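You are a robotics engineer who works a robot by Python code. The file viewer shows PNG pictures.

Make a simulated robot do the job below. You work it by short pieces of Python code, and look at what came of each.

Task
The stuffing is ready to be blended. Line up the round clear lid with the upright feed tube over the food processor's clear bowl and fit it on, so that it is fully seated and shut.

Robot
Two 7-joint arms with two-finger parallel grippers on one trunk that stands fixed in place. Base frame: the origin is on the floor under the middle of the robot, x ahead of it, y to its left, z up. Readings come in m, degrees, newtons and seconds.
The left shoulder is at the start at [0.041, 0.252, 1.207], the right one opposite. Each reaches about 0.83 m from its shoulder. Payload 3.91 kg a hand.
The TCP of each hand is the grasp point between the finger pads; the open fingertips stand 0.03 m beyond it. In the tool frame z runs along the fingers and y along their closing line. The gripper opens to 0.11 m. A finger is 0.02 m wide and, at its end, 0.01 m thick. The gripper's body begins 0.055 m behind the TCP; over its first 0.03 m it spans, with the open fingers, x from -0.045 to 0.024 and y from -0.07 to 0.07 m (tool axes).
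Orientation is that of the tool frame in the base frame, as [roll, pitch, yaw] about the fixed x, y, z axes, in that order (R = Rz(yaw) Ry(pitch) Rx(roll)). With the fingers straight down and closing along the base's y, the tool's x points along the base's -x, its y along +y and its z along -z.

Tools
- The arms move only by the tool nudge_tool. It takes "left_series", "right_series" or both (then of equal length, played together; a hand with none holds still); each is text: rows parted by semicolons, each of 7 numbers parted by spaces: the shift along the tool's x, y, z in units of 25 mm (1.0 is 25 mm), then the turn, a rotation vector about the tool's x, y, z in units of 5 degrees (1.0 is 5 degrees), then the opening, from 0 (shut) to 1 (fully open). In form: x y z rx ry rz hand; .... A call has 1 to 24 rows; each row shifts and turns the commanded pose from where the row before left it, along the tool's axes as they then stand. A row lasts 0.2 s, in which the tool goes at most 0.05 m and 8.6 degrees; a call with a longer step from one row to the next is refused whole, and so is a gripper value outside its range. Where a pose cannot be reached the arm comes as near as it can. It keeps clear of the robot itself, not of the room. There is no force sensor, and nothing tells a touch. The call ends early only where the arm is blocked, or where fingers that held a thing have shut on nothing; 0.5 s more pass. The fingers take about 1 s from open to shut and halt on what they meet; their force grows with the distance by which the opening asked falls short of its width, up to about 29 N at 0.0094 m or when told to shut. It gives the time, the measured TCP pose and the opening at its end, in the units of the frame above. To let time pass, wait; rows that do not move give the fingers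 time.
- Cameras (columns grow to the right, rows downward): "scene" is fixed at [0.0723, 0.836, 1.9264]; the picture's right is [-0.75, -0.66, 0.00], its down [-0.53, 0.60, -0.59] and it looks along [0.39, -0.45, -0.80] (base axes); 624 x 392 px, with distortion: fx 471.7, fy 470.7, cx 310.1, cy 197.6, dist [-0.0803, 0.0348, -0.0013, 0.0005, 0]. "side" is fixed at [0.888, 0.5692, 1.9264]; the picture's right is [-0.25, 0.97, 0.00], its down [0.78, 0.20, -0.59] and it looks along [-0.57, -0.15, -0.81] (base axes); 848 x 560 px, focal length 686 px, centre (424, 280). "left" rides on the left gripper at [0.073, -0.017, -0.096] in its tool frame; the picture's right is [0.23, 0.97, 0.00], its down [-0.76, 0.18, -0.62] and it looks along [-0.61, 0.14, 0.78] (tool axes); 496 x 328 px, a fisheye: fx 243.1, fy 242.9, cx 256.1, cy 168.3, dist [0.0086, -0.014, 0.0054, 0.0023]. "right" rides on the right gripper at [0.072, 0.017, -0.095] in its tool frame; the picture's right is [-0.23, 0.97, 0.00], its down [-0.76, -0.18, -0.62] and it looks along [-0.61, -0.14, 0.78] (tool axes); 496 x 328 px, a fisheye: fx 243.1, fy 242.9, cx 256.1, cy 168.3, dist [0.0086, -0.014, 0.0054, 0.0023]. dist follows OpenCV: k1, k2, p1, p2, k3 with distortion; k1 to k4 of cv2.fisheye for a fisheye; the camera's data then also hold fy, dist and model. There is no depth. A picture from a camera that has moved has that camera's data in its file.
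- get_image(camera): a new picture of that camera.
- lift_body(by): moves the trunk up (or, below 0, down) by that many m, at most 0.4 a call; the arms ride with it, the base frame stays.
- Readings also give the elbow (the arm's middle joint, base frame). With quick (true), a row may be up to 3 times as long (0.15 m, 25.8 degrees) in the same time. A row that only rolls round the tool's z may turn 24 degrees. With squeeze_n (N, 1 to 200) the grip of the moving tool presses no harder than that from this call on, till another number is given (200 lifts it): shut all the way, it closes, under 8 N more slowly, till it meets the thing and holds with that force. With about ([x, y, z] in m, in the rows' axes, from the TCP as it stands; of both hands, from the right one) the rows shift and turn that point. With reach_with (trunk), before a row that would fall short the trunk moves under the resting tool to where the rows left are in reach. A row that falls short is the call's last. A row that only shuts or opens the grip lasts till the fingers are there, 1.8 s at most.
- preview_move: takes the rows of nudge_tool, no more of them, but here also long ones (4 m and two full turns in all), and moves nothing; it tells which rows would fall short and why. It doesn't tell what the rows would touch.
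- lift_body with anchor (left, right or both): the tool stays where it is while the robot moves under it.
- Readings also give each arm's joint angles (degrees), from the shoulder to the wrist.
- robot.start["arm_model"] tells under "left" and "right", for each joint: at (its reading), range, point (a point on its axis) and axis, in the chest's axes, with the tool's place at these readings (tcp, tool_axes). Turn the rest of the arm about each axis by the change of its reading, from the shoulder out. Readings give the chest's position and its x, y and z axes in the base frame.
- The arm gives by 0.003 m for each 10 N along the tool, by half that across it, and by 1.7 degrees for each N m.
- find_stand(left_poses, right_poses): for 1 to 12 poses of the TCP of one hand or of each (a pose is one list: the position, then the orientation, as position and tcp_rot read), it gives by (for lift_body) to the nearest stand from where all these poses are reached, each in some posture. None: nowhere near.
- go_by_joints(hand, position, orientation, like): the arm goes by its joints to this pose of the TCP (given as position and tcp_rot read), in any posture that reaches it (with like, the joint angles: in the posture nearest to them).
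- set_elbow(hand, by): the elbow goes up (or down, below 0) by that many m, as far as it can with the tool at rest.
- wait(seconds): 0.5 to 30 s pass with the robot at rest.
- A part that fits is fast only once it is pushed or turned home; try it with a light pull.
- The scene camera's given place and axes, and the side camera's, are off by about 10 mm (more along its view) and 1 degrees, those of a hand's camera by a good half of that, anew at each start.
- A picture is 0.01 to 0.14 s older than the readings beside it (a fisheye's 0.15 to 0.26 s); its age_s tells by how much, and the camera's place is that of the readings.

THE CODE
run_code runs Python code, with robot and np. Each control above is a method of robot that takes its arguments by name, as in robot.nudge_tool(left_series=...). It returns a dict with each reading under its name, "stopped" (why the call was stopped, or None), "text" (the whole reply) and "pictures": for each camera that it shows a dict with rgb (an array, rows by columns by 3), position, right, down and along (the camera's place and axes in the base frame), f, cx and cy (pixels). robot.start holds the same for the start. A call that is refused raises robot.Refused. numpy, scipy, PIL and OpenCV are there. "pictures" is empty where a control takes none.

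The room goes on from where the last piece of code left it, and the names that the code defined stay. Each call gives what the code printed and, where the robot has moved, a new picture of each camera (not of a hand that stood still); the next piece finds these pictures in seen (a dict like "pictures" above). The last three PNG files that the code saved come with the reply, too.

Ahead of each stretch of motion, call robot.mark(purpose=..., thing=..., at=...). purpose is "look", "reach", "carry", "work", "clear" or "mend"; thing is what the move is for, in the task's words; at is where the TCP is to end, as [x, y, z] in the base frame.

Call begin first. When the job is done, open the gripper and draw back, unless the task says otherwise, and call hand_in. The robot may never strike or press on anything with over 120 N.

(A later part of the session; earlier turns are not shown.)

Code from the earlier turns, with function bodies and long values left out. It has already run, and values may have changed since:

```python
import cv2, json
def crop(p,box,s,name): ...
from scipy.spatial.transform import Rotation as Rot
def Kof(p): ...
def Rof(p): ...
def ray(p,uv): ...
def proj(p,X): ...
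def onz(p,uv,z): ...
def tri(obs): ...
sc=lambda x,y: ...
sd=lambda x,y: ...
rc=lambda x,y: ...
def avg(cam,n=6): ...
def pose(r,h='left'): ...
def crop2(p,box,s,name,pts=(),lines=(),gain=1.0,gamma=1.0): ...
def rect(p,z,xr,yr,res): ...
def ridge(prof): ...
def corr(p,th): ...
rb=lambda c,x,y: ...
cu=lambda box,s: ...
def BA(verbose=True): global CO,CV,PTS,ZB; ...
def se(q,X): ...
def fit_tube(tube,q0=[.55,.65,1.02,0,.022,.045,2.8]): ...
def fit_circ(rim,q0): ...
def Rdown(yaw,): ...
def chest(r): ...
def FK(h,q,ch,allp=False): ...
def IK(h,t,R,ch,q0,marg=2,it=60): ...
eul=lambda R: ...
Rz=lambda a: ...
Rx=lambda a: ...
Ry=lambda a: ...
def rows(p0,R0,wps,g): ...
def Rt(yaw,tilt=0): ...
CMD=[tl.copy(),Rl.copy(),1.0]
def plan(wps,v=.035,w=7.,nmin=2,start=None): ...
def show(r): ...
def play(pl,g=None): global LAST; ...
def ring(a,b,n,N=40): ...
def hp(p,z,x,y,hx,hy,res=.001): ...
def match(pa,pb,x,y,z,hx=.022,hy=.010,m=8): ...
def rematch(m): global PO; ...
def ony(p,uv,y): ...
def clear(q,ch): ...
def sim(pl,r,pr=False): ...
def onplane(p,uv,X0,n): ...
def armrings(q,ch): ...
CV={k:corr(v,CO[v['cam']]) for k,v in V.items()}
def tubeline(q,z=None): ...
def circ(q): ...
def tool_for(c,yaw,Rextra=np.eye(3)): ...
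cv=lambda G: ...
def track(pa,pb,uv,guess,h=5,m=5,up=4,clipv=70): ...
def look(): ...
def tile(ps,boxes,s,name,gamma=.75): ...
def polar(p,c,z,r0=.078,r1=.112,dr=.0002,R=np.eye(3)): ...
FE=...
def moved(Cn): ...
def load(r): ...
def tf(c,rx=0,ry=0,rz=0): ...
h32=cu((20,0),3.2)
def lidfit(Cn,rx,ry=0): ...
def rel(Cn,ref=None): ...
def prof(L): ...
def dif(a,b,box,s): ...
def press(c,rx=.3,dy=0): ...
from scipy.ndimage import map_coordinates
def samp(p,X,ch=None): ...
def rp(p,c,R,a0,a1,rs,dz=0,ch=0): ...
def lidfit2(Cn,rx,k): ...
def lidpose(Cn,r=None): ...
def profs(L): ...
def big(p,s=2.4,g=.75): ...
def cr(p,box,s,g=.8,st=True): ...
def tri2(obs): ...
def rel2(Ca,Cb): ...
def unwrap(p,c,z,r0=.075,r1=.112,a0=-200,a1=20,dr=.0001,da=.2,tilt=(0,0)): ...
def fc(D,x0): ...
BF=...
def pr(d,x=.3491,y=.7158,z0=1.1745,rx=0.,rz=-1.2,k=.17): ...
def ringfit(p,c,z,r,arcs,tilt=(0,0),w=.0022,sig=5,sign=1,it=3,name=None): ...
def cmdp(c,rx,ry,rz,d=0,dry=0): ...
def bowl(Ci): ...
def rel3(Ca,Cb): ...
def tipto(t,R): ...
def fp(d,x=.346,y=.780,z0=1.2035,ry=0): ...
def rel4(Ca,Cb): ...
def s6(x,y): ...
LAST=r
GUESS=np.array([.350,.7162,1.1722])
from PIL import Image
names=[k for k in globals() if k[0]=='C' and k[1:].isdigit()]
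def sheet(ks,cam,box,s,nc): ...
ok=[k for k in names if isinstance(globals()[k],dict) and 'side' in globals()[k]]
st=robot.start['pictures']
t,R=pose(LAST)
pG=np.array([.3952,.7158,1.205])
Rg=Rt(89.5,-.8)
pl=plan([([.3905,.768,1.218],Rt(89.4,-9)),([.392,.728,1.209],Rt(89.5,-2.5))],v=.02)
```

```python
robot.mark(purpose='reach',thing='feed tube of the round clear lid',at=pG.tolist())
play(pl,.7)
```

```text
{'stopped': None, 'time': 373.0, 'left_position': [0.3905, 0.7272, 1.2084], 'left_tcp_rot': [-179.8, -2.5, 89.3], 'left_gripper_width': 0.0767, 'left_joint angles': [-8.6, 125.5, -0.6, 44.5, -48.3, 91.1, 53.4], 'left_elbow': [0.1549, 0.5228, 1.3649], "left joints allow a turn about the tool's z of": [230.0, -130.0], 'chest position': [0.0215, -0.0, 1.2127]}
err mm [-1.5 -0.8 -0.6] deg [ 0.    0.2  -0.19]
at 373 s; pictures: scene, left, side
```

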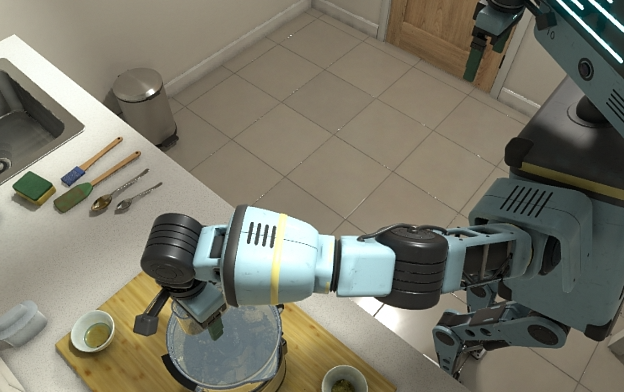

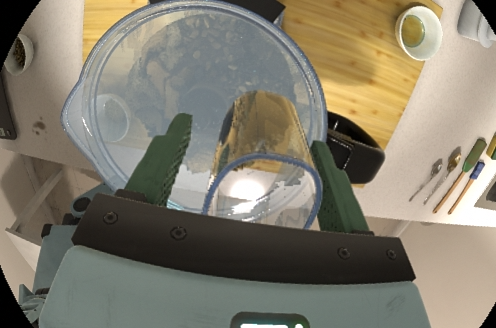

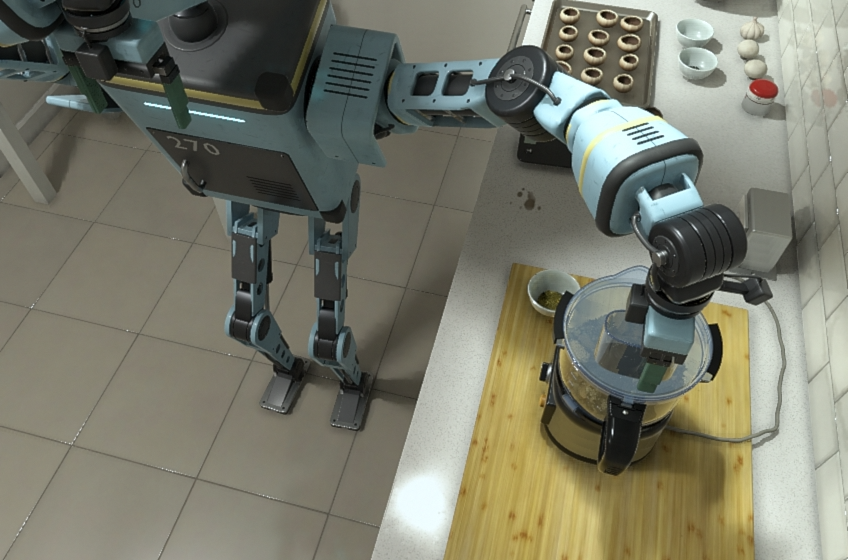

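```python
C65=look();bowl(C65)
pl=plan([(pG+[.0012,.0003,.0003],Rg)],v=.008,nmin=3)
pl=pl+[pl[-1]]*2
r=robot.nudge_tool(left_series=rows(CMD[0],CMD[1],pl,[.66,.6,.54,.5,0]),squeeze_n=200);LAST=r;CMD[:]=[pl[-1][0].copy(),pl[-1][1],0.];show(r)
C66=look();bowl(C66)
```

```text
[0.3458 0.734  1.1629] [-7.5, -0.37, 179.52]
lid [0.3502 0.7163 1.1721] [ 0.89  0.06 -0.53] rms 0.09 [1.0, 0.93, 0.99, 0.98, 0.98, 0.66, 0.98]
{'ledge-': [1.1, 1.0], 'ledge+': [1.6, 0.9], 'screw': [1.5, 1.1], 'hcornR': [1.5, 1.0], 'hcornL': [1.7, 1.1]}
{'stopped': None, 'time': 375.8, 'left_position': [0.3945, 0.7168, 1.2045], 'left_tcp_rot': [-179.9, -0.8, 89.8], 'left_gripper_width': 0.0516, 'left_joint angles': [-8.3, 125.4, -0.2, 46.2, -47.2, 91.2, 55.3], 'left_elbow': [0.1553, 0.5206, 1.3653], "left joints allow a turn about the tool's z of": [230.0, -130.0], 'chest position': [0.0211, -0.0004, 1.2127]}
[0.3498 0.7219 1.1588] [-5.8, -0.28, -180.0]
lid [0.3502 0.7163 1.1715] [ 1.34  0.28 -0.7 ] rms 0.12 [0.99, 0.94, 0.98, 0.98, 0.98, 0.8, 0.98]
{'ledge-': [1.2, 1.2], 'ledge+': [1.7, 0.9], 'screw': [1.8, 1.3], 'hcornR': [1.7, 1.2], 'hcornL': [2.0, 1.6]}
at 379 s; pictures: scene, left, side, a.png, b.png, c.png
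```

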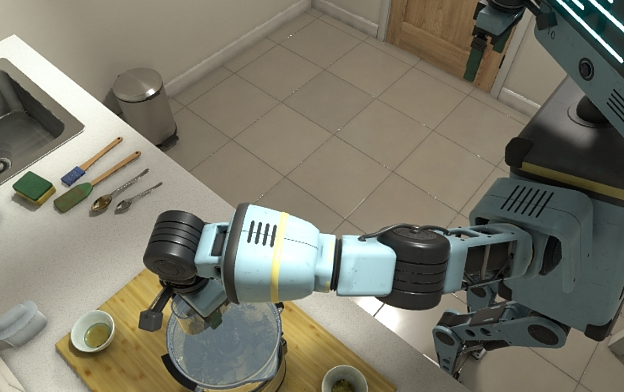

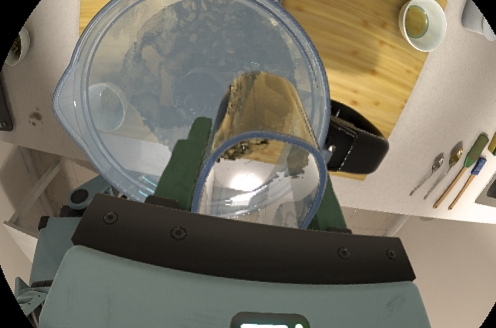

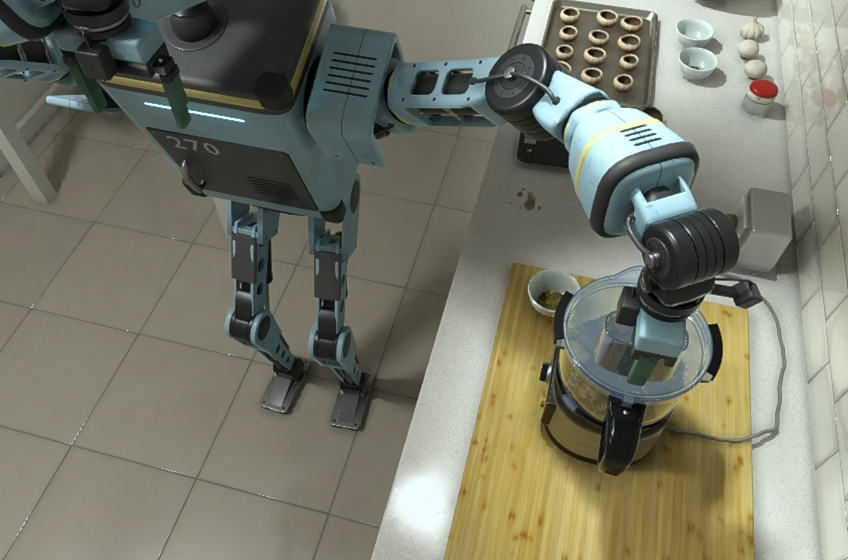

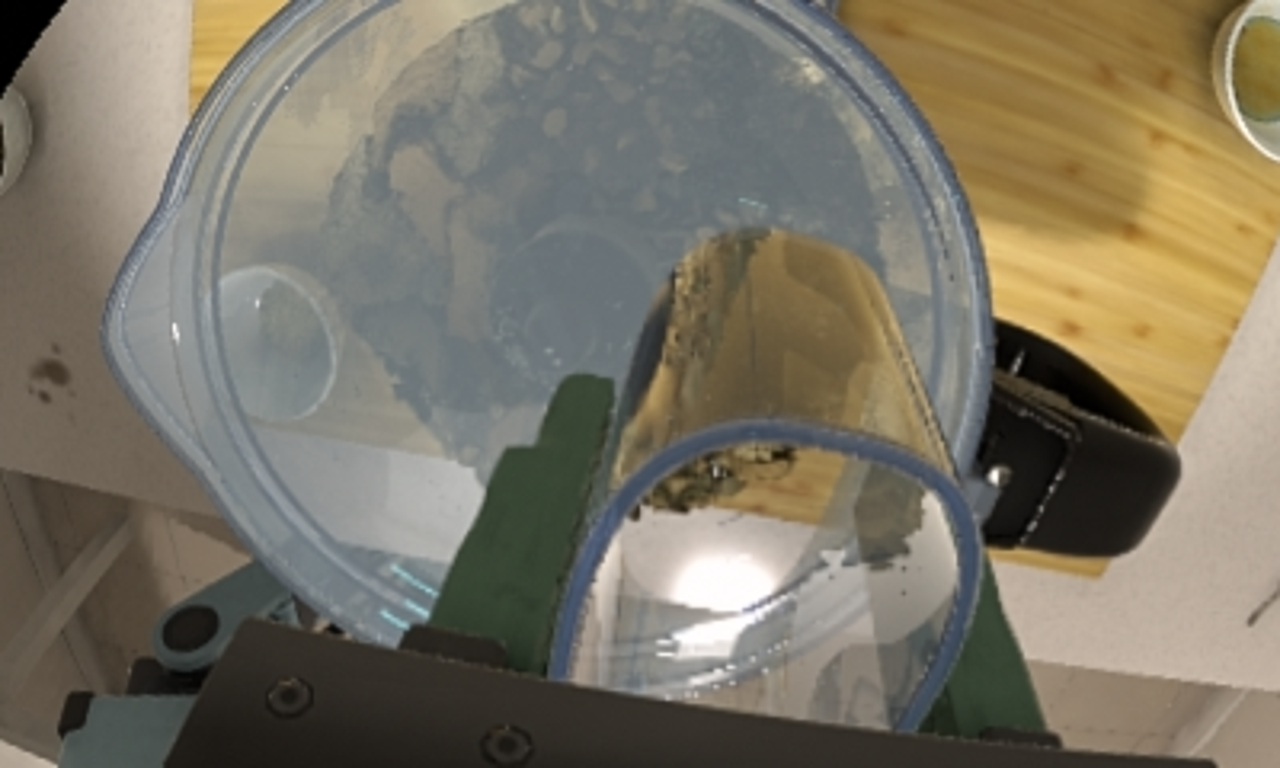

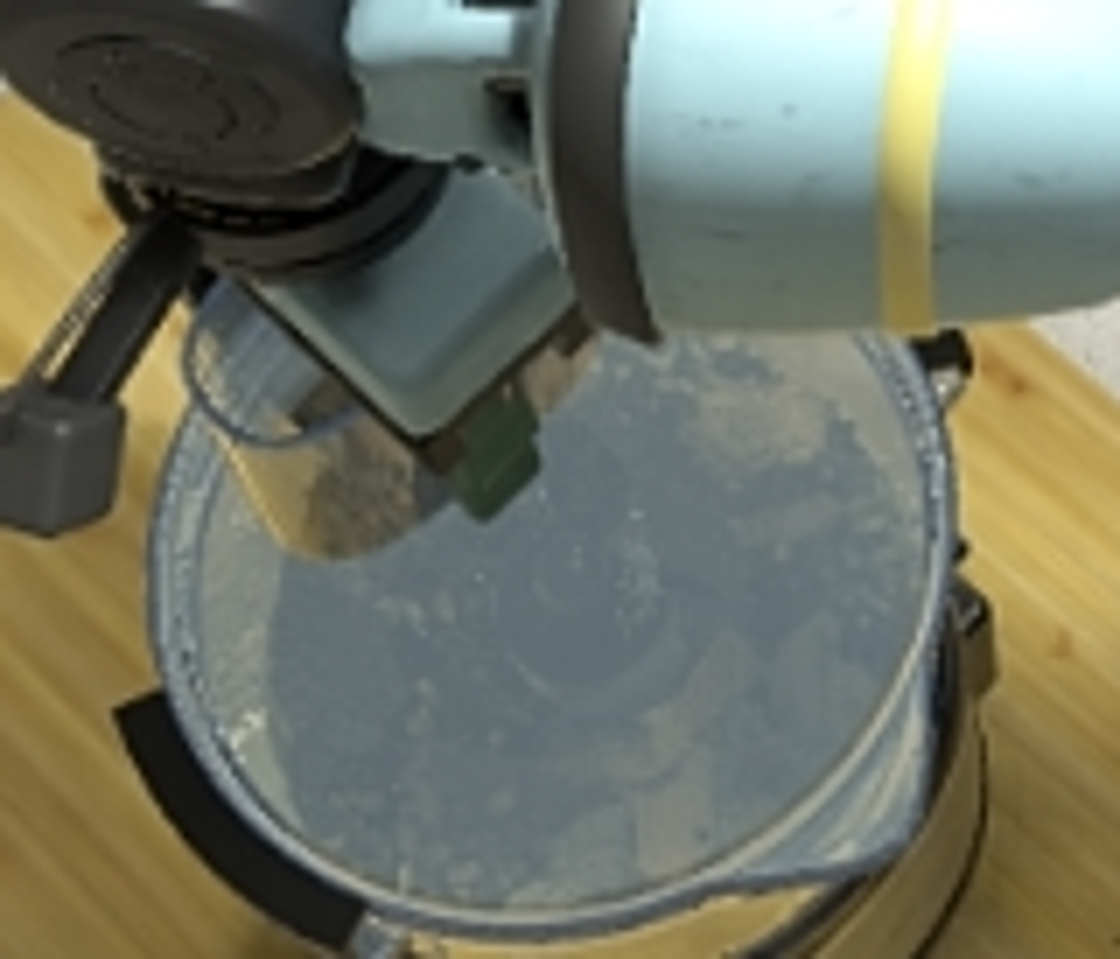

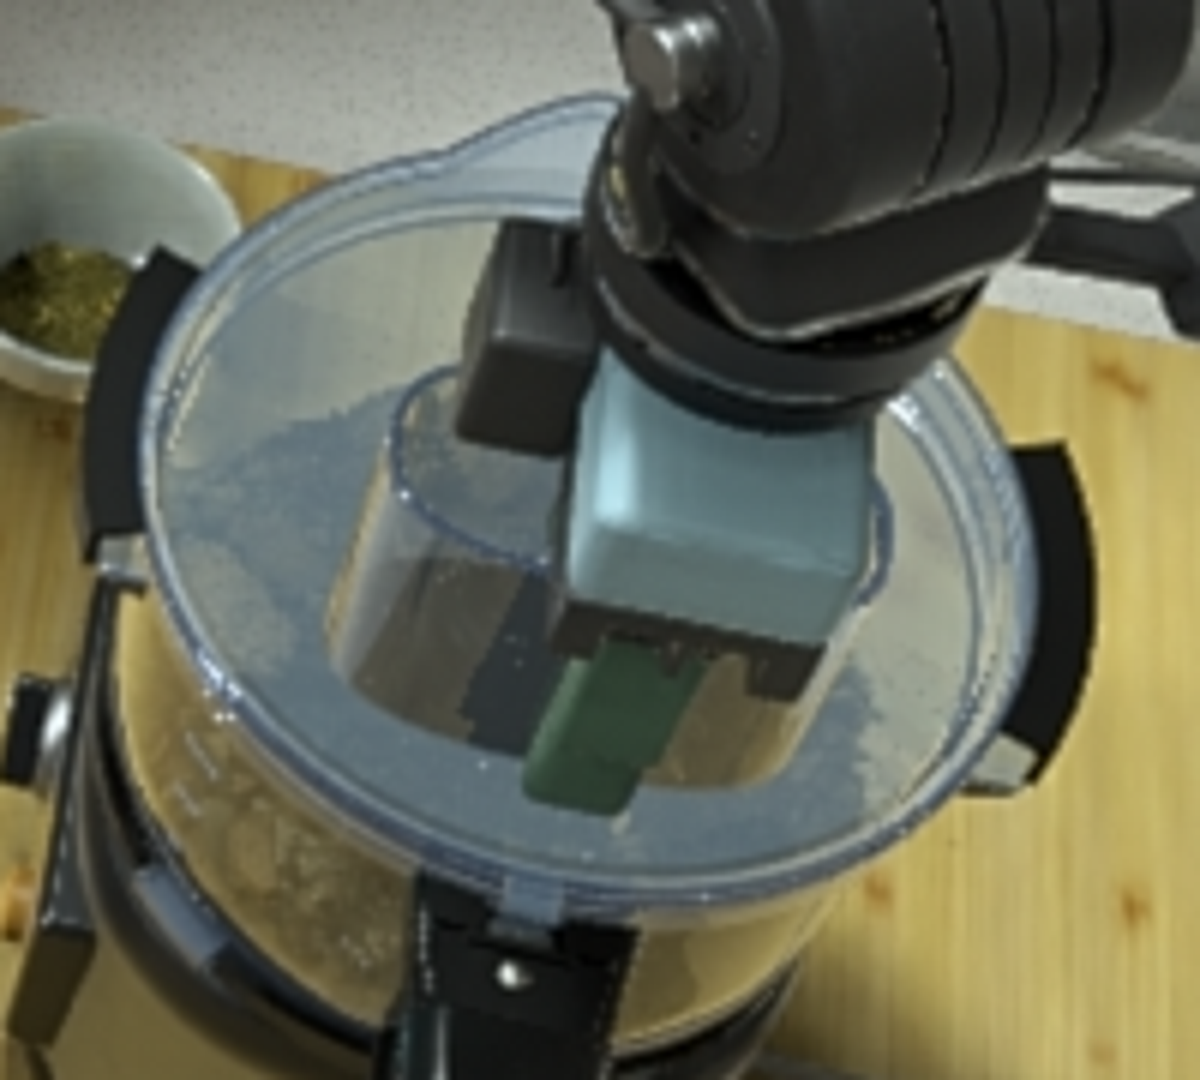

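```python
t,R=pose(LAST);RL=Rot.from_rotvec(np.radians([1.34,.28,-.7])).as_matrix()
offT=R.T@(np.array([.3502,.7163,1.1715])-t);RLT=R.T@RL;offC=offT.copy();RLC=RLT.copy()
Z0=1.1739
def st(x,y,hm,hp,ry=0,rz=-.7):
    # mm from the present centre; y is taken at the height of the lips
    rx=np.degrees((hp-hm)/208.)
    return tf([.3502+x*1e-3,.7166+y*1e-3-.0135*np.radians(rx),Z0+(hm+hp)*5e-4],rx,ry,rz)
def desc(c,w):
    return 'x %.2f y %.2f hm %.2f hp %.2f ry %.2f rz %.2f'%((c[0]-.3502)*1e3,(c[1]+.0135*w[0]-.7166)*1e3,(c[2]-Z0)*1e3-104*w[0],(c[2]-Z0)*1e3+104*w[0],np.degrees(w[1]),np.degrees(w[2]))
def rd():
    for n,(t,R) in(('cmd ',CMD[:2]),('hand',pose(LAST))): print(n,desc(t+R@offT,Rot.from_matrix(R@RLT).as_rotvec()))
def look2(ref=None):
    global GUESS
    G={c:dict(avg(c,3),cam=c) for c in('left','side','scene')};Cn=cv(G)
    t,R=pose(LAST);GUESS=t+R@offT;v=lidpose(Cn);rd();print('cams',desc(v[:3],v[3:]));Cn['v']=v
    print('bowl',{n:(track(C65[c],Cn[c],np.array(u)+[1.5,1],np.array(u)+[1.5,1],h=h,m=4,up=10,clipv=255)[0]-u-[1.5,1]).round(1).tolist() for n,(c,u,h) in BF.items() if c=='side'})
    print('left',{n:(track(C66['left'],Cn['left'],u,u,h=7,m=8,up=10,clipv=255)[0]-u).round(1).tolist() for n,u in{'screw':h32(1004,475),'hcorner':h32(1075,432),'stuff':h32(420,170),'stuff2':h32(552,120),'stuff3':h32(465,325),'tube':h32(770,428),'tip':h32(108,330)}.items()})
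    Image.fromarray(np.hstack([cr(Cn['left'],(20,0,420,240),2.5),cr(Cn['side'],(540,270,740,420),4)])).save('a.png');return Cn
rd()
W=[st(.8,.5,-1.,2.3)]
robot.mark(purpose='work',thing='round clear lid: ease its second clip over the bowl',at=W[-1][0].tolist())
play(plan(W,nmin=3));C67=look2()
```

```text
cmd  x 1.96 y -0.45 hm -4.11 hp 0.76 ry 0.18 rz -1.00
hand x 0.00 y 0.02 hm -4.83 hp 0.03 ry 0.28 rz -0.70
{'stopped': None, 'time': 380.4, 'left_position': [0.3939, 0.717, 1.2077], 'left_tcp_rot': [179.6, -0.3, 90.0], 'left_gripper_width': 0.0516, 'left_joint angles': [-8.3, 125.3, -0.1, 45.5, -46.8, 91.7, 55.1], 'left_elbow': [0.1568, 0.5244, 1.364], "left joints allow a turn about the tool's z of": [230.0, -130.0], 'chest position': [0.0216, -0.0003, 1.2127]}
err mm [-1.2 -0.6 -0.1] deg [-0.07 -0.22  0.2 ]
lid [0.3503 0.7169 1.1733] [ 0.27  0.18 -0.09] rms 0.13 [0.99, 0.94, 0.99, 0.99, 0.99, 0.66, 0.97]
cmd  x 0.80 y 0.50 hm -1.00 hp 2.30 ry -0.00 rz -0.70
hand x -0.31 y -0.34 hm -1.11 hp 1.95 ry -0.22 rz -0.50
cams x 0.14 y 0.31 hm -1.09 hp -0.10 ry 0.18 rz -0.09
bowl {'ledge-': [0.3, -0.2], 'ledge+': [0.1, 0.2], 'screw': [0.4, 0.1], 'hcornR': [0.6, 0.2], 'hcornL': [0.2, -0.2]}
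left {'screw': [-0.6, -0.1], 'hcorner': [-0.8, 0.0], 'stuff': [0.0, -0.8], 'stuff2': [0.3, -0.4], 'stuff3': [0.0, -0.4], 'tube': [-0.4, 0.0], 'tip': [0.0, 0.2]}
at 384 s; pictures: scene, side, a.png
```

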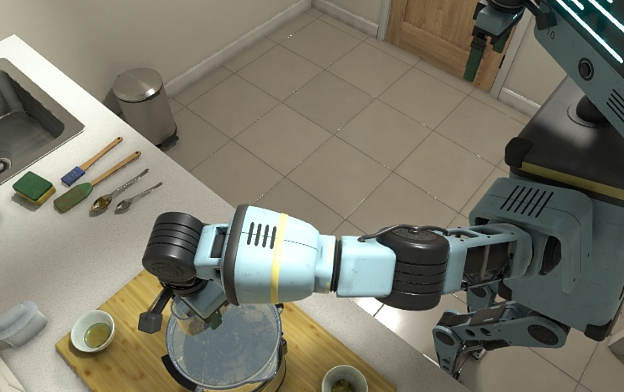

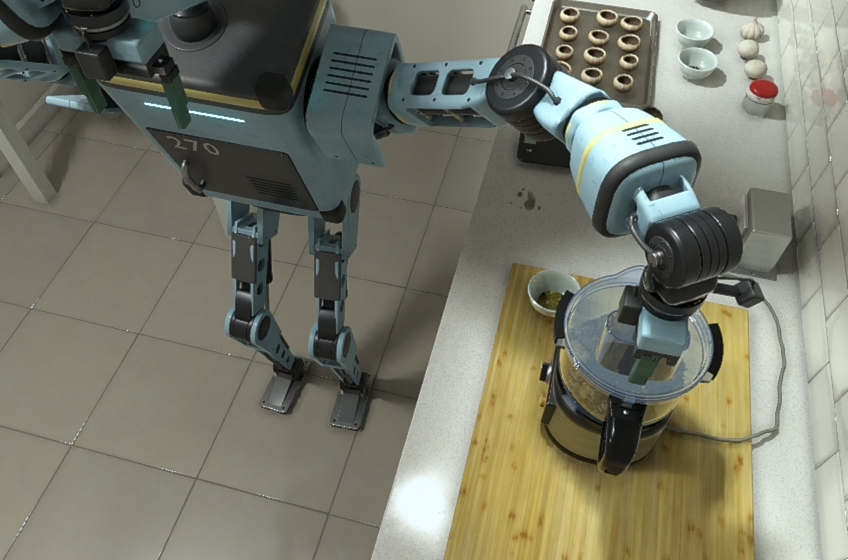

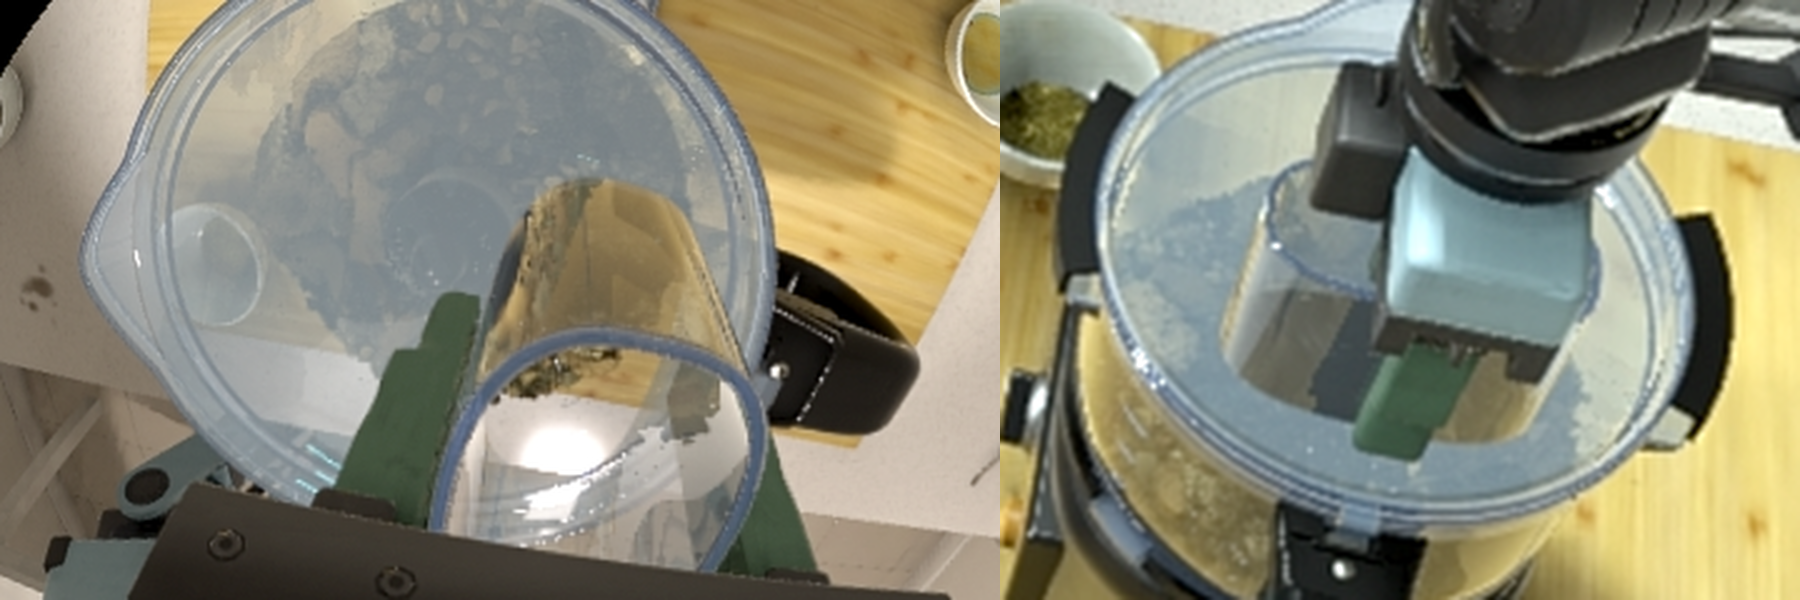

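```python
print(FE)
S0=cv({c:CV[c+'0'] for c in('side','scene')}) if 0 else {c:CV[c+'0'] for c in('side','scene')}
f4s=lambda u,v:np.array([424+(u+.5)/4-.5,200+(v+.5)/4-.5]);f4c=lambda u,v:np.array([(u+.5)/4-.5,180+(v+.5)/4-.5])
for n,a,b in[('pin',(825,578),(905,620)),('screw',(806,850),(735,447)),('lump',(848,770),(793,578)),('brown',(625,595),(1012,535)),('green',(825,462),(1045,675))]:
    try: print(n,tri([(S0['side'],f4s(*a)),(S0['scene'],f4c(*b))]))
    except Exception as e: print(e);break
Image.fromarray(cr(C66['left'],(0,0,496,240),3.5)).save('a.png')
```

```text
{'screw': ('side', (625, 412)), 'dial': ('side', (545, 372)), 'button': ('side', (543, 401)), 'panel foot': ('side', (546, 419)), 'base foot': ('side', (570, 453)), 'locktab': ('side', (570, 402)), 'handle end': ('side', (617, 468)), 'base right': ('side', (668, 425)), 'sc panel': ('scene', (284, 343)), 'sc base': ('scene', (281, 380))}
pin (array([0.3521, 0.7149, 1.1436]), [array([0.2, 0.1]), array([ 0.2, -0.1])])
screw (array([0.4608, 0.7133, 1.1577]), [array([-0.4, -0.2]), array([-0.3,  0.1])])
lump (array([0.4104, 0.7315, 1.1237]), [array([0.2, 0.1]), array([ 0.1, -0.1])])
brown (array([0.3558, 0.6527, 1.1143]), [array([-1. , -0.6]), array([-0.8,  0.5])])
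green (array([0.2962, 0.7022, 1.1373]), [array([-7.1, -4. ]), array([-5.8,  3.2])])
at 384 s; pictures: a.png
```

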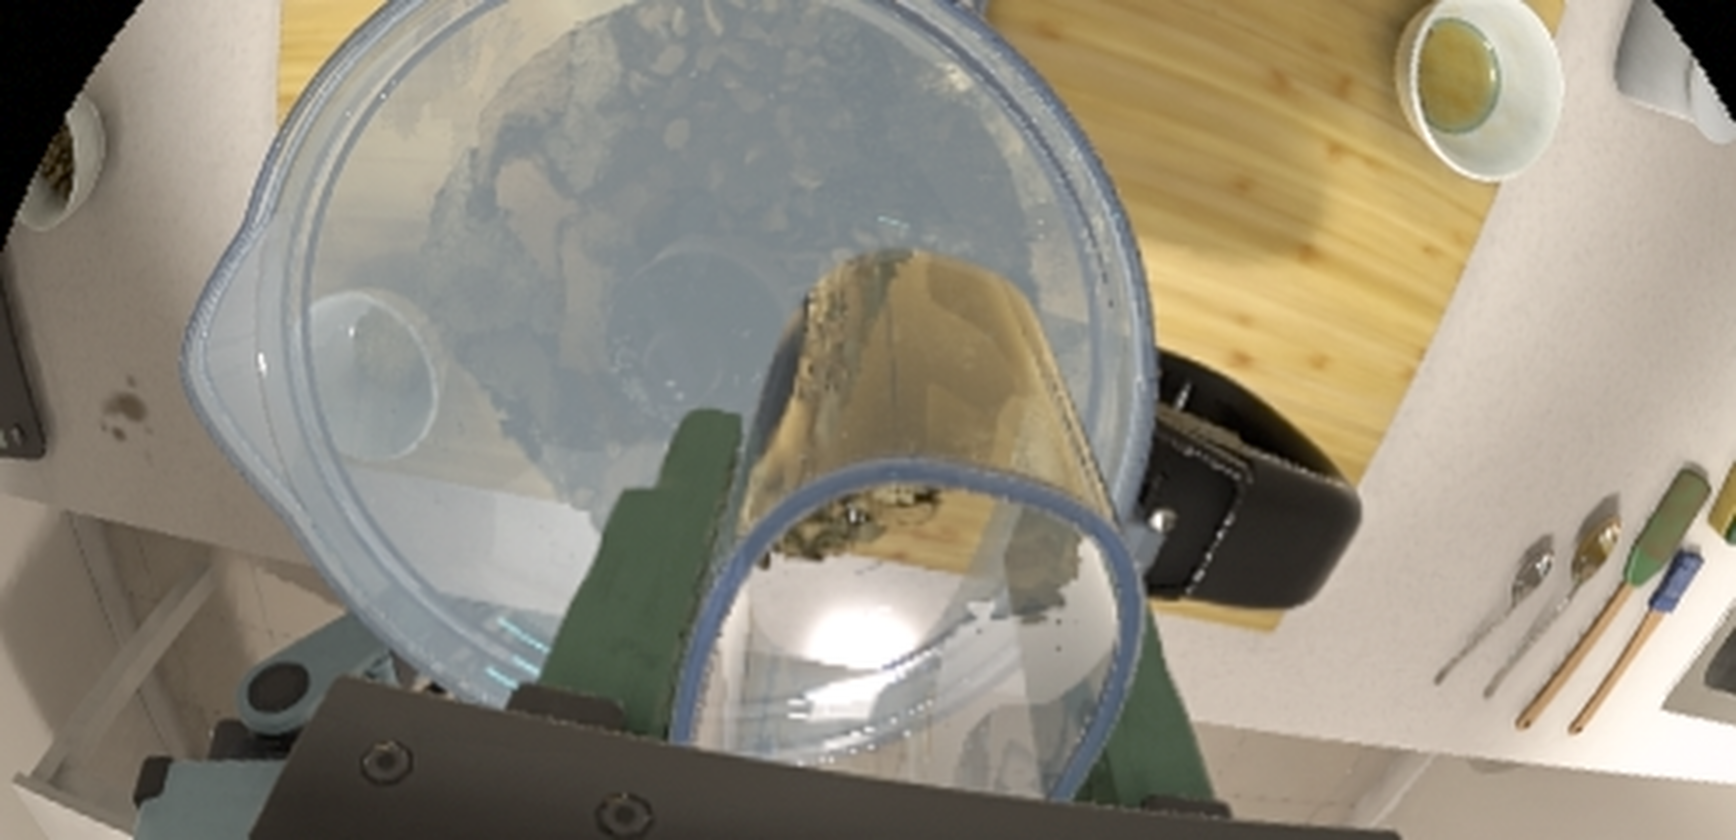

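```python
print('board corner',tri([(S0['side'],f4s(360,253)),(C66['left'],np.array([0,0.]))])[0] if 0 else '')
print('herb bowl',tri([(S0['side'],f4s(512,402)),(S0['scene'],f4c(1372,835))]))
print('board corner',tri([(C66['left'],np.array([1277,630])/3.5),(S0['scene'],f4c(795,178))]))
print('spoon',tri([(C66['left'],np.array([1597,548])/3.5),(S0['scene'],f4c(405,90))]))
def hpf(p):
    a=p['rgb'].astype(np.float32);g=np.log(a+25)
    return cv2.GaussianBlur(g,(0,0),.8)
def smp(g,X,Y): return np.stack([map_coordinates(g[...,k],[Y,X],order=3,mode='nearest',prefilter=False) for k in range(3)],-1)
def dense(pa,pb,U,Z,c0,v0=None,h=4,it=12):
    ga,gb=hpf(pa),hpf(pb);a=np.arange(-h,h+1.);ox,oy=[k.ravel() for k in np.meshgrid(a,a)]
    P=np.stack([U[:,0,None]+ox,U[:,1,None]+oy],-1);n,m=P.shape[:2]
    X=onz(pa,P.reshape(-1,2),np.repeat(Z,m));P=proj(pa,X).reshape(n,m,2)
    zm=lambda A:A-A.mean(1,keepdims=True)
    T=zm(smp(ga,P[...,0],P[...,1]))
    gx=zm(smp(ga,P[...,0]+.25,P[...,1])-smp(ga,P[...,0]-.25,P[...,1]))*2;gy=zm(smp(ga,P[...,0],P[...,1]+.25)-smp(ga,P[...,0],P[...,1]-.25))*2
    wp=lambda v:proj(pa,(X-c0)@Rot.from_rotvec(v[3:]).as_matrix().T+c0+v[:3]).reshape(n,m,2)
    D=np.stack([(wp(e*1e-5)-P)/1e-5 for e in np.eye(6)],-1)
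    J=(gx[...,None]*D[:,:,0,None,:]+gy[...,None]*D[:,:,1,None,:]).reshape(n,-1,6);Tn=T.reshape(n,-1)
    J=J-Tn[...,None]*(np.einsum('nk,nkj->nj',Tn,J)/(Tn**2).sum(1)[:,None])[:,None]
    v=np.zeros(6) if v0 is None else v0.copy()
    for i in range(it):
        Q=wp(v);I=zm(smp(gb,Q[...,0],Q[...,1])).reshape(n,-1);I*=(np.linalg.norm(Tn,axis=1)/(np.linalg.norm(I,axis=1)+1e-9))[:,None]
        e=Tn-I;s2=(e**2).mean(1)+(.04**2)*(gx**2+gy**2).mean((1,2))+1e-6;w=1/s2
        w*=(Q[...,1].min(1)>0)&(Q[...,0].min(1)>0)&(Q[...,0].max(1)<495)
        H=np.einsum('n,nki,nkj->ij',w,J,J);v+=np.linalg.solve(H,np.einsum('n,nki,nk->i',w,J,e))
    return v,np.linalg.inv(H)*40,np.median((e**2).mean(1)/(Tn**2).mean(1))
def inpoly(poly,step=5):
    m=np.zeros((840,1736),np.uint8);cv2.fillPoly(m,[np.array(poly,np.int32)],1)
    return np.array([(u,v) for v in range(5,236,step) for u in range(5,492,step) if m[int(v*3.5),int(u*3.5)]],float)
def along(pts,step=5):
    p=np.array(pts,float)/3.5;s=np.r_[0,np.cumsum(np.linalg.norm(np.diff(p,axis=0),axis=1))];q=np.arange(0,s[-1],step);return np.c_[np.interp(q,s,p[:,0]),np.interp(q,s,p[:,1])]
def grp(L): return np.vstack([u for u,z in L]),np.concatenate([np.full(len(u),z) for u,z in L])
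```

```text
board corner 
herb bowl (array([0.1666, 0.6115, 0.9523]), [array([-0.7, -0.5]), array([-0.6,  0.4])])
board corner (array([0.6924, 0.5323, 0.9293]), [array([-1.2, -0. ]), array([-1.1, -0.4])])
spoon (array([0.9357, 0.6565, 0.9278]), [array([-0.3,  0.3]), array([-0.4,  0.2])])
at 384 s; pictures: none, as the robot has not moved
```

```python
ZB,ZC=.935,.915
GW=grp([(inpoly([(100,380),(150,370),(160,440),(100,445)]),ZC),(along([(20,330),(40,440),(20,455)]),ZC),(along([(95,110),(100,160),(70,210),(45,222)]),.955),(along([(281,25),(276,100)]),ZB),
 (inpoly([(1090,25),(1340,25),(1370,120),(1310,170),(1250,215),(1170,200)]),ZB),(inpoly([(1210,290),(1350,240),(1470,215),(1400,390),(1330,400),(1230,365)]),ZB),
 (along([(1402,30),(1398,90),(1430,155),(1490,178),(1545,150),(1562,90),(1540,30)]),.975),(inpoly([(1420,25),(1500,25),(1500,135),(1420,135)]),.95),(along([(1495,200),(1375,460)]),ZB),
 (inpoly([(1430,680),(1520,545),(1600,505),(1690,460),(1715,480),(1700,600),(1580,740),(1510,735)]),ZC+.005),(along([(1250,728),(1700,778)]),ZC),(along([(30,500),(270,552)]),ZC),(along([(1625,25),(1620,80),(1680,112)]),.94),
 (inpoly([(40,540),(220,580),(150,720),(60,740)],7),.65)])
GB=grp([(inpoly([(500,130),(570,50),(680,20),(800,25),(900,90),(930,190),(800,235),(660,235),(610,290),(610,380),(560,420),(510,400),(460,320),(470,220)]),1.12),(along([(1160,520),(1162,522),(1180,522)],3),1.158),
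 (along([(1175,415),(1248,465),(1225,530),(1190,592)]),1.158),(along([(1185,358),(1250,395),(1320,455),(1360,510),(1340,565),(1295,605),(1220,605)]),1.145),(along([(500,420),(545,480),(590,515)]),1.12)])
GL=grp([(along([(690,700),(700,630),(740,545),(800,495),(880,468),(970,470),(1050,495),(1110,540),(1132,610),(1120,680),(1085,760)],4),1.243),
 (along([(345,25),(290,105),(262,170),(235,240),(195,305),(182,365),(205,425),(250,490),(295,550),(345,615)]),1.172),(along([(1010,30),(1075,105),(1120,185),(1148,270),(1155,330)]),1.172),
 (along([(420,65),(360,140),(322,230),(310,330),(325,430),(370,525),(450,610)]),1.172),(along([(950,55),(1020,125),(1070,210),(1095,300),(1095,380)]),1.172),(along([(830,275),(870,255),(930,252),(990,275),(1030,315)]),1.172)])
c66=np.array([.3502,.7163,1.1715]);R66=Rot.from_rotvec(np.radians([1.34,.28,-.7])).as_matrix()
def H4(R,t): M=np.eye(4);M[:3,:3]=R;M[:3,3]=t;return M
def Hv(v): R=Rot.from_rotvec(v[3:]).as_matrix();return H4(R,c66+v[:3]-R@c66)
def vH(M): return np.r_[M[:3,:3]@c66+M[:3,3]-c66,Rot.from_matrix(M[:3,:3]).as_rotvec()]
inv=np.linalg.inv
def dH(M): M=M@H4(R66,c66);return desc(M[:3,3],Rot.from_matrix(M[:3,:3]).as_rotvec())
def fine(Cn,held=True,sd=False):
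    pa,pb=C66['left'],Cn['left'];v0=vH(H4(Rof(pa),pa['position'])@inv(H4(Rof(pb),pb['position'])))
    w=dense(pa,pb,*GW,c66,v0,it=20);b=dense(pa,pb,*GB,c66,w[0],it=20);l=dense(pa,pb,*GL,c66,None if held else w[0],it=20)
    Wm,Bm,Lm=Hv(w[0]),Hv(b[0]),Hv(l[0]);f=lambda v:np.r_[v[:3]*1e3,np.degrees(v[3:])].round(2)
    print(' lid in room',dH(inv(Wm)@Lm));print(' lid on bowl',dH(inv(Bm)@Lm));print(' bowl moved',f(vH(inv(Wm)@Bm)),' lid in hand',f(l[0]),'res',np.round([w[2],b[2],l[2]],3))
    if sd: print([f(np.sqrt(np.diag(k[1]))) for k in(w,b,l)]);print('hand by picture',dH(inv(Wm)))
    Cn['fine']=(Wm,Bm,Lm)
fine(C67,sd=True);fine(C65,False,True)
```

```text
lid in room x -0.39 y 0.58 hm -3.29 hp 0.03 ry -0.03 rz -0.42
 lid on bowl x -0.15 y -0.08 hm -4.25 hp 0.28 ry -0.02 rz -0.33
 bowl moved [-0.24  0.74  0.36 -0.33 -0.01 -0.09]  lid in hand [ 0.02  0.03 -0.1   0.05 -0.01 -0.  ] res [0.005 0.102 0.013]
[array([0.03, 0.03, 0.02, 0.01, 0.  , 0.  ]), array([0.03, 0.03, 0.04, 0.04, 0.02, 0.01]), array([0.01, 0.01, 0.01, 0.01, 0.01, 0.01])]
hand by picture x -0.40 y 0.54 hm -3.10 hp 0.05 ry -0.03 rz -0.42
 lid in room x -0.24 y 0.09 hm -4.41 hp 0.14 ry 0.10 rz -0.73
 lid on bowl x 0.27 y -0.65 hm -4.89 hp -0.24 ry 0.09 rz -0.46
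 bowl moved [-0.51  0.75  0.43 -0.03  0.01 -0.27]  lid in hand [  3.73 -12.56  -3.    -1.73  -0.38   0.44] res [0.01  0.256 0.212]
[array([0.03, 0.03, 0.02, 0.01, 0.  , 0.  ]), array([0.05, 0.05, 0.06, 0.07, 0.03, 0.01]), array([0.02, 0.02, 0.05, 0.03, 0.03, 0.03])]
hand by picture x -3.86 y 13.00 hm -4.16 hp 6.65 ry 0.49 rz -1.16
at 384 s; pictures: none, as the robot has not moved
```

```python
def look3(n=5):
    G={c:dict(avg(c,n if c=='left' else 3),cam=c) for c in('left','side','scene')};Cn=cv(G);rd();fine(Cn)
    print(' bowl px',{n:(track(C65[c],Cn[c],np.array(u)+[1.5,1],np.array(u)+[1.5,1],h=h,m=4,up=10,clipv=255)[0]-u-[1.5,1]).round(1).tolist() for n,(c,u,h) in BF.items() if c=='side'})
    return Cn
def go(W,n=2,v=.035):
    global LAST
    pl=[];s=CMD
    for w in W: pl+=plan([w],nmin=n,start=s,v=v);s=w
    r=robot.nudge_tool(left_series=rows(CMD[0],CMD[1],pl,CMD[2]));LAST=r;CMD[:2]=[np.array(pl[-1][0]),pl[-1][1]]
    print(r['time'],r['stopped'],r['left_gripper_width'],r['chest position'],'short' if 'short' in r['text'] else '')
go([st(.8,-.5,.8,3.8)]);C68=look3()
```

```text
389.1 None 0.0516 [0.0216, -0.0, 1.2127] 
cmd  x 0.80 y -0.50 hm 0.80 hp 3.80 ry 0.00 rz -0.70
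hand x -0.62 y -0.16 hm -0.83 hp 2.58 ry -0.02 rz -0.50
 lid in room x -0.32 y 0.19 hm -1.50 hp 2.26 ry -0.00 rz -0.49
 lid on bowl x -0.07 y -0.07 hm -1.68 hp 2.10 ry -0.09 rz -0.34
 bowl moved [-0.26  0.26  0.17 -0.    0.09 -0.15]  lid in hand [-0.02  0.04 -0.05  0.04  0.02  0.  ] res [0.005 0.11  0.026]
 bowl px {'ledge-': [0.1, -0.1], 'ledge+': [0.2, 0.0], 'screw': [0.2, -0.1], 'hcornR': [0.3, 0.1], 'hcornL': [0.1, -0.1]}
at 394 s; pictures: scene, side
```

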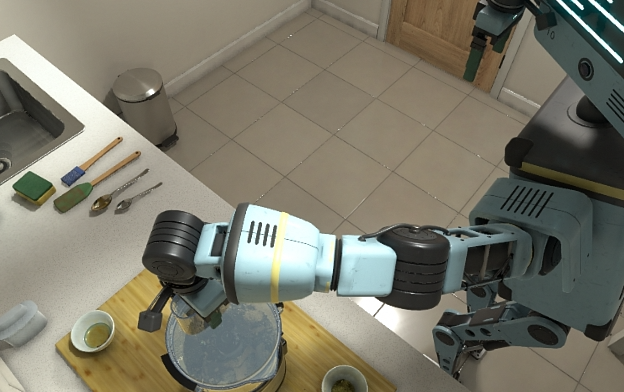

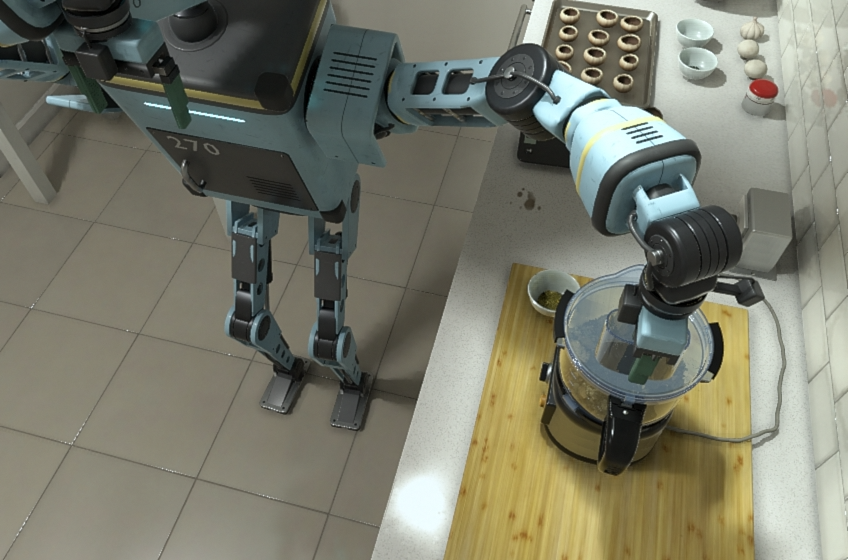

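```python
go([st(.8,1.3,.5,3.8)]);C69=look3()
```

```text
398.6 None 0.0516 [0.0214, -0.0003, 1.2127] 
cmd  x 0.80 y 1.30 hm 0.50 hp 3.80 ry -0.00 rz -0.70
hand x -0.52 y -0.10 hm -0.17 hp 2.52 ry -0.02 rz -0.40
 lid in room x -0.35 y 0.32 hm -1.10 hp 1.61 ry 0.10 rz -0.42
 lid on bowl x -0.07 y -0.41 hm -2.06 hp 1.85 ry -0.02 rz -0.21
 bowl moved [-0.28  0.8   0.36 -0.33  0.13 -0.21]  lid in hand [-0.01  0.06 -0.1   0.06  0.01 -0.  ] res [0.005 0.131 0.031]
 bowl px {'ledge-': [0.1, -0.1], 'ledge+': [0.2, 0.0], 'screw': [0.4, -0.1], 'hcornR': [0.2, 0.0], 'hcornL': [0.1, 0.0]}
at 403 s; pictures: scene, side
```

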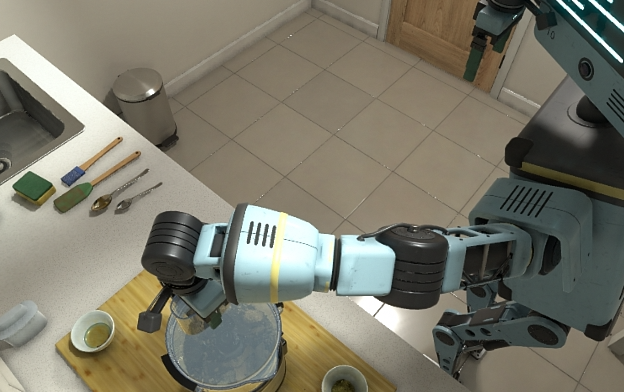

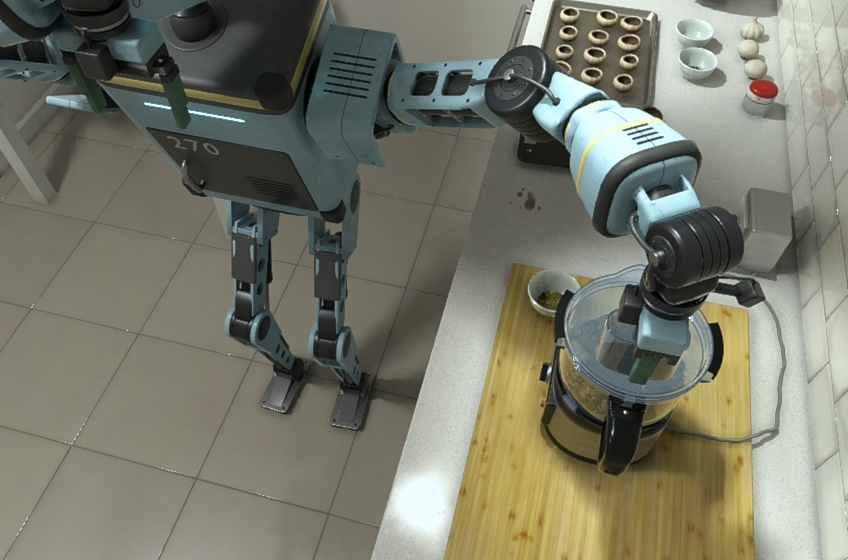

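```python
def lk(pa,pb,U,h=3):
    ga,gb=hpf(pa),hpf(pb);a=np.arange(-h,h+1.);ox,oy=[k.ravel() for k in np.meshgrid(a,a)];U=np.array(U,float)
    X=U[:,0,None]+ox;Y=U[:,1,None]+oy;n=len(U);zm=lambda A:(A-A.mean(1,keepdims=True)).reshape(n,-1)
    T=zm(smp(ga,X,Y));J=np.stack([zm(smp(ga,X+.25,Y)-smp(ga,X-.25,Y))*2,zm(smp(ga,X,Y+.25)-smp(ga,X,Y-.25))*2],-1);v=np.zeros(2)
    for i in range(15):
        I=zm(smp(gb,X+v[0],Y+v[1]));I*=np.linalg.norm(T)/np.linalg.norm(I);e=T-I;w=1/((e**2).mean(1)+.05**2*(J**2).mean((1,2)))
        v+=np.linalg.solve(np.einsum('n,nki,nkj->ij',w,J,J),np.einsum('n,nki,nk->i',w,J,e))
    return v
q6s=lambda L:np.array([[540+(u+.5)/6-.5,250+(v+.5)/6-.5] for u,v in L])
SB={'handle':q6s([(412,900),(410,935),(405,970),(385,1010),(632,950),(622,990),(612,1020),(513,973)]),'hend':[(601,440),(599,452),(601,465),(612,474),(624,471),(632,460)],'ledge-':q6s([(118,572)]),'ledge+':q6s([(1000,785)]),'lock':q6s([(150,885),(180,930),(215,965)]),'base':[(545,372),(543,401),(546,419),(570,453),(668,425)],'fixed':[(530,285),(550,270),(513,264),(750,400),(480,420)]}
def bw(Cn,ref=None):
    print(' side px',{n:lk((ref or C68)['side'],Cn['side'],U,2 if 'ledge' in n else 3).round(2).tolist() for n,U in SB.items()})
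for k in(65,66,67,68,69): print(k,end='');bw(globals()['C%d'%k])
Image.fromarray(np.vstack([np.hstack([cr(C[c],b,s) for C in(C68,C69)]) for c,b,s in[('left',(110,0,270,130),6),('side',(540,290,732,440),5)]])).save('a.png')
```

```text
65 side px {'handle': [-0.11, 0.05], 'hend': [-0.05, -0.04], 'ledge-': [-0.63, 0.08], 'ledge+': [-0.31, -0.03], 'lock': [-0.27, -0.09], 'base': [-0.02, -0.04], 'fixed': [-0.01, 0.05]}
66 side px {'handle': [-0.0, 0.21], 'hend': [0.17, 0.29], 'ledge-': [-0.4, 0.32], 'ledge+': [-0.2, -0.02], 'lock': [-0.32, -0.11], 'base': [-0.03, -0.03], 'fixed': [-0.0, 0.01]}
67 side px {'handle': [0.27, 0.11], 'hend': [0.1, 0.07], 'ledge-': [-0.15, -0.09], 'ledge+': [0.17, 0.17], 'lock': [-0.06, 0.02], 'base': [-0.02, -0.02], 'fixed': [0.0, -0.01]}
68 side px {'handle': [0.0, 0.0], 'hend': [0.0, 0.0], 'ledge-': [0.0, 0.0], 'ledge+': [0.0, 0.0], 'lock': [0.0, 0.0], 'base': [0.0, 0.0], 'fixed': [0.0, 0.0]}
69 side px {'handle': [0.16, 0.01], 'hend': [0.09, 0.0], 'ledge-': [-0.25, 0.01], 'ledge+': [0.18, 0.0], 'lock': [0.06, 0.09], 'base': [0.02, 0.0], 'fixed': [0.0, 0.02]}
at 403 s; pictures: a.png
```

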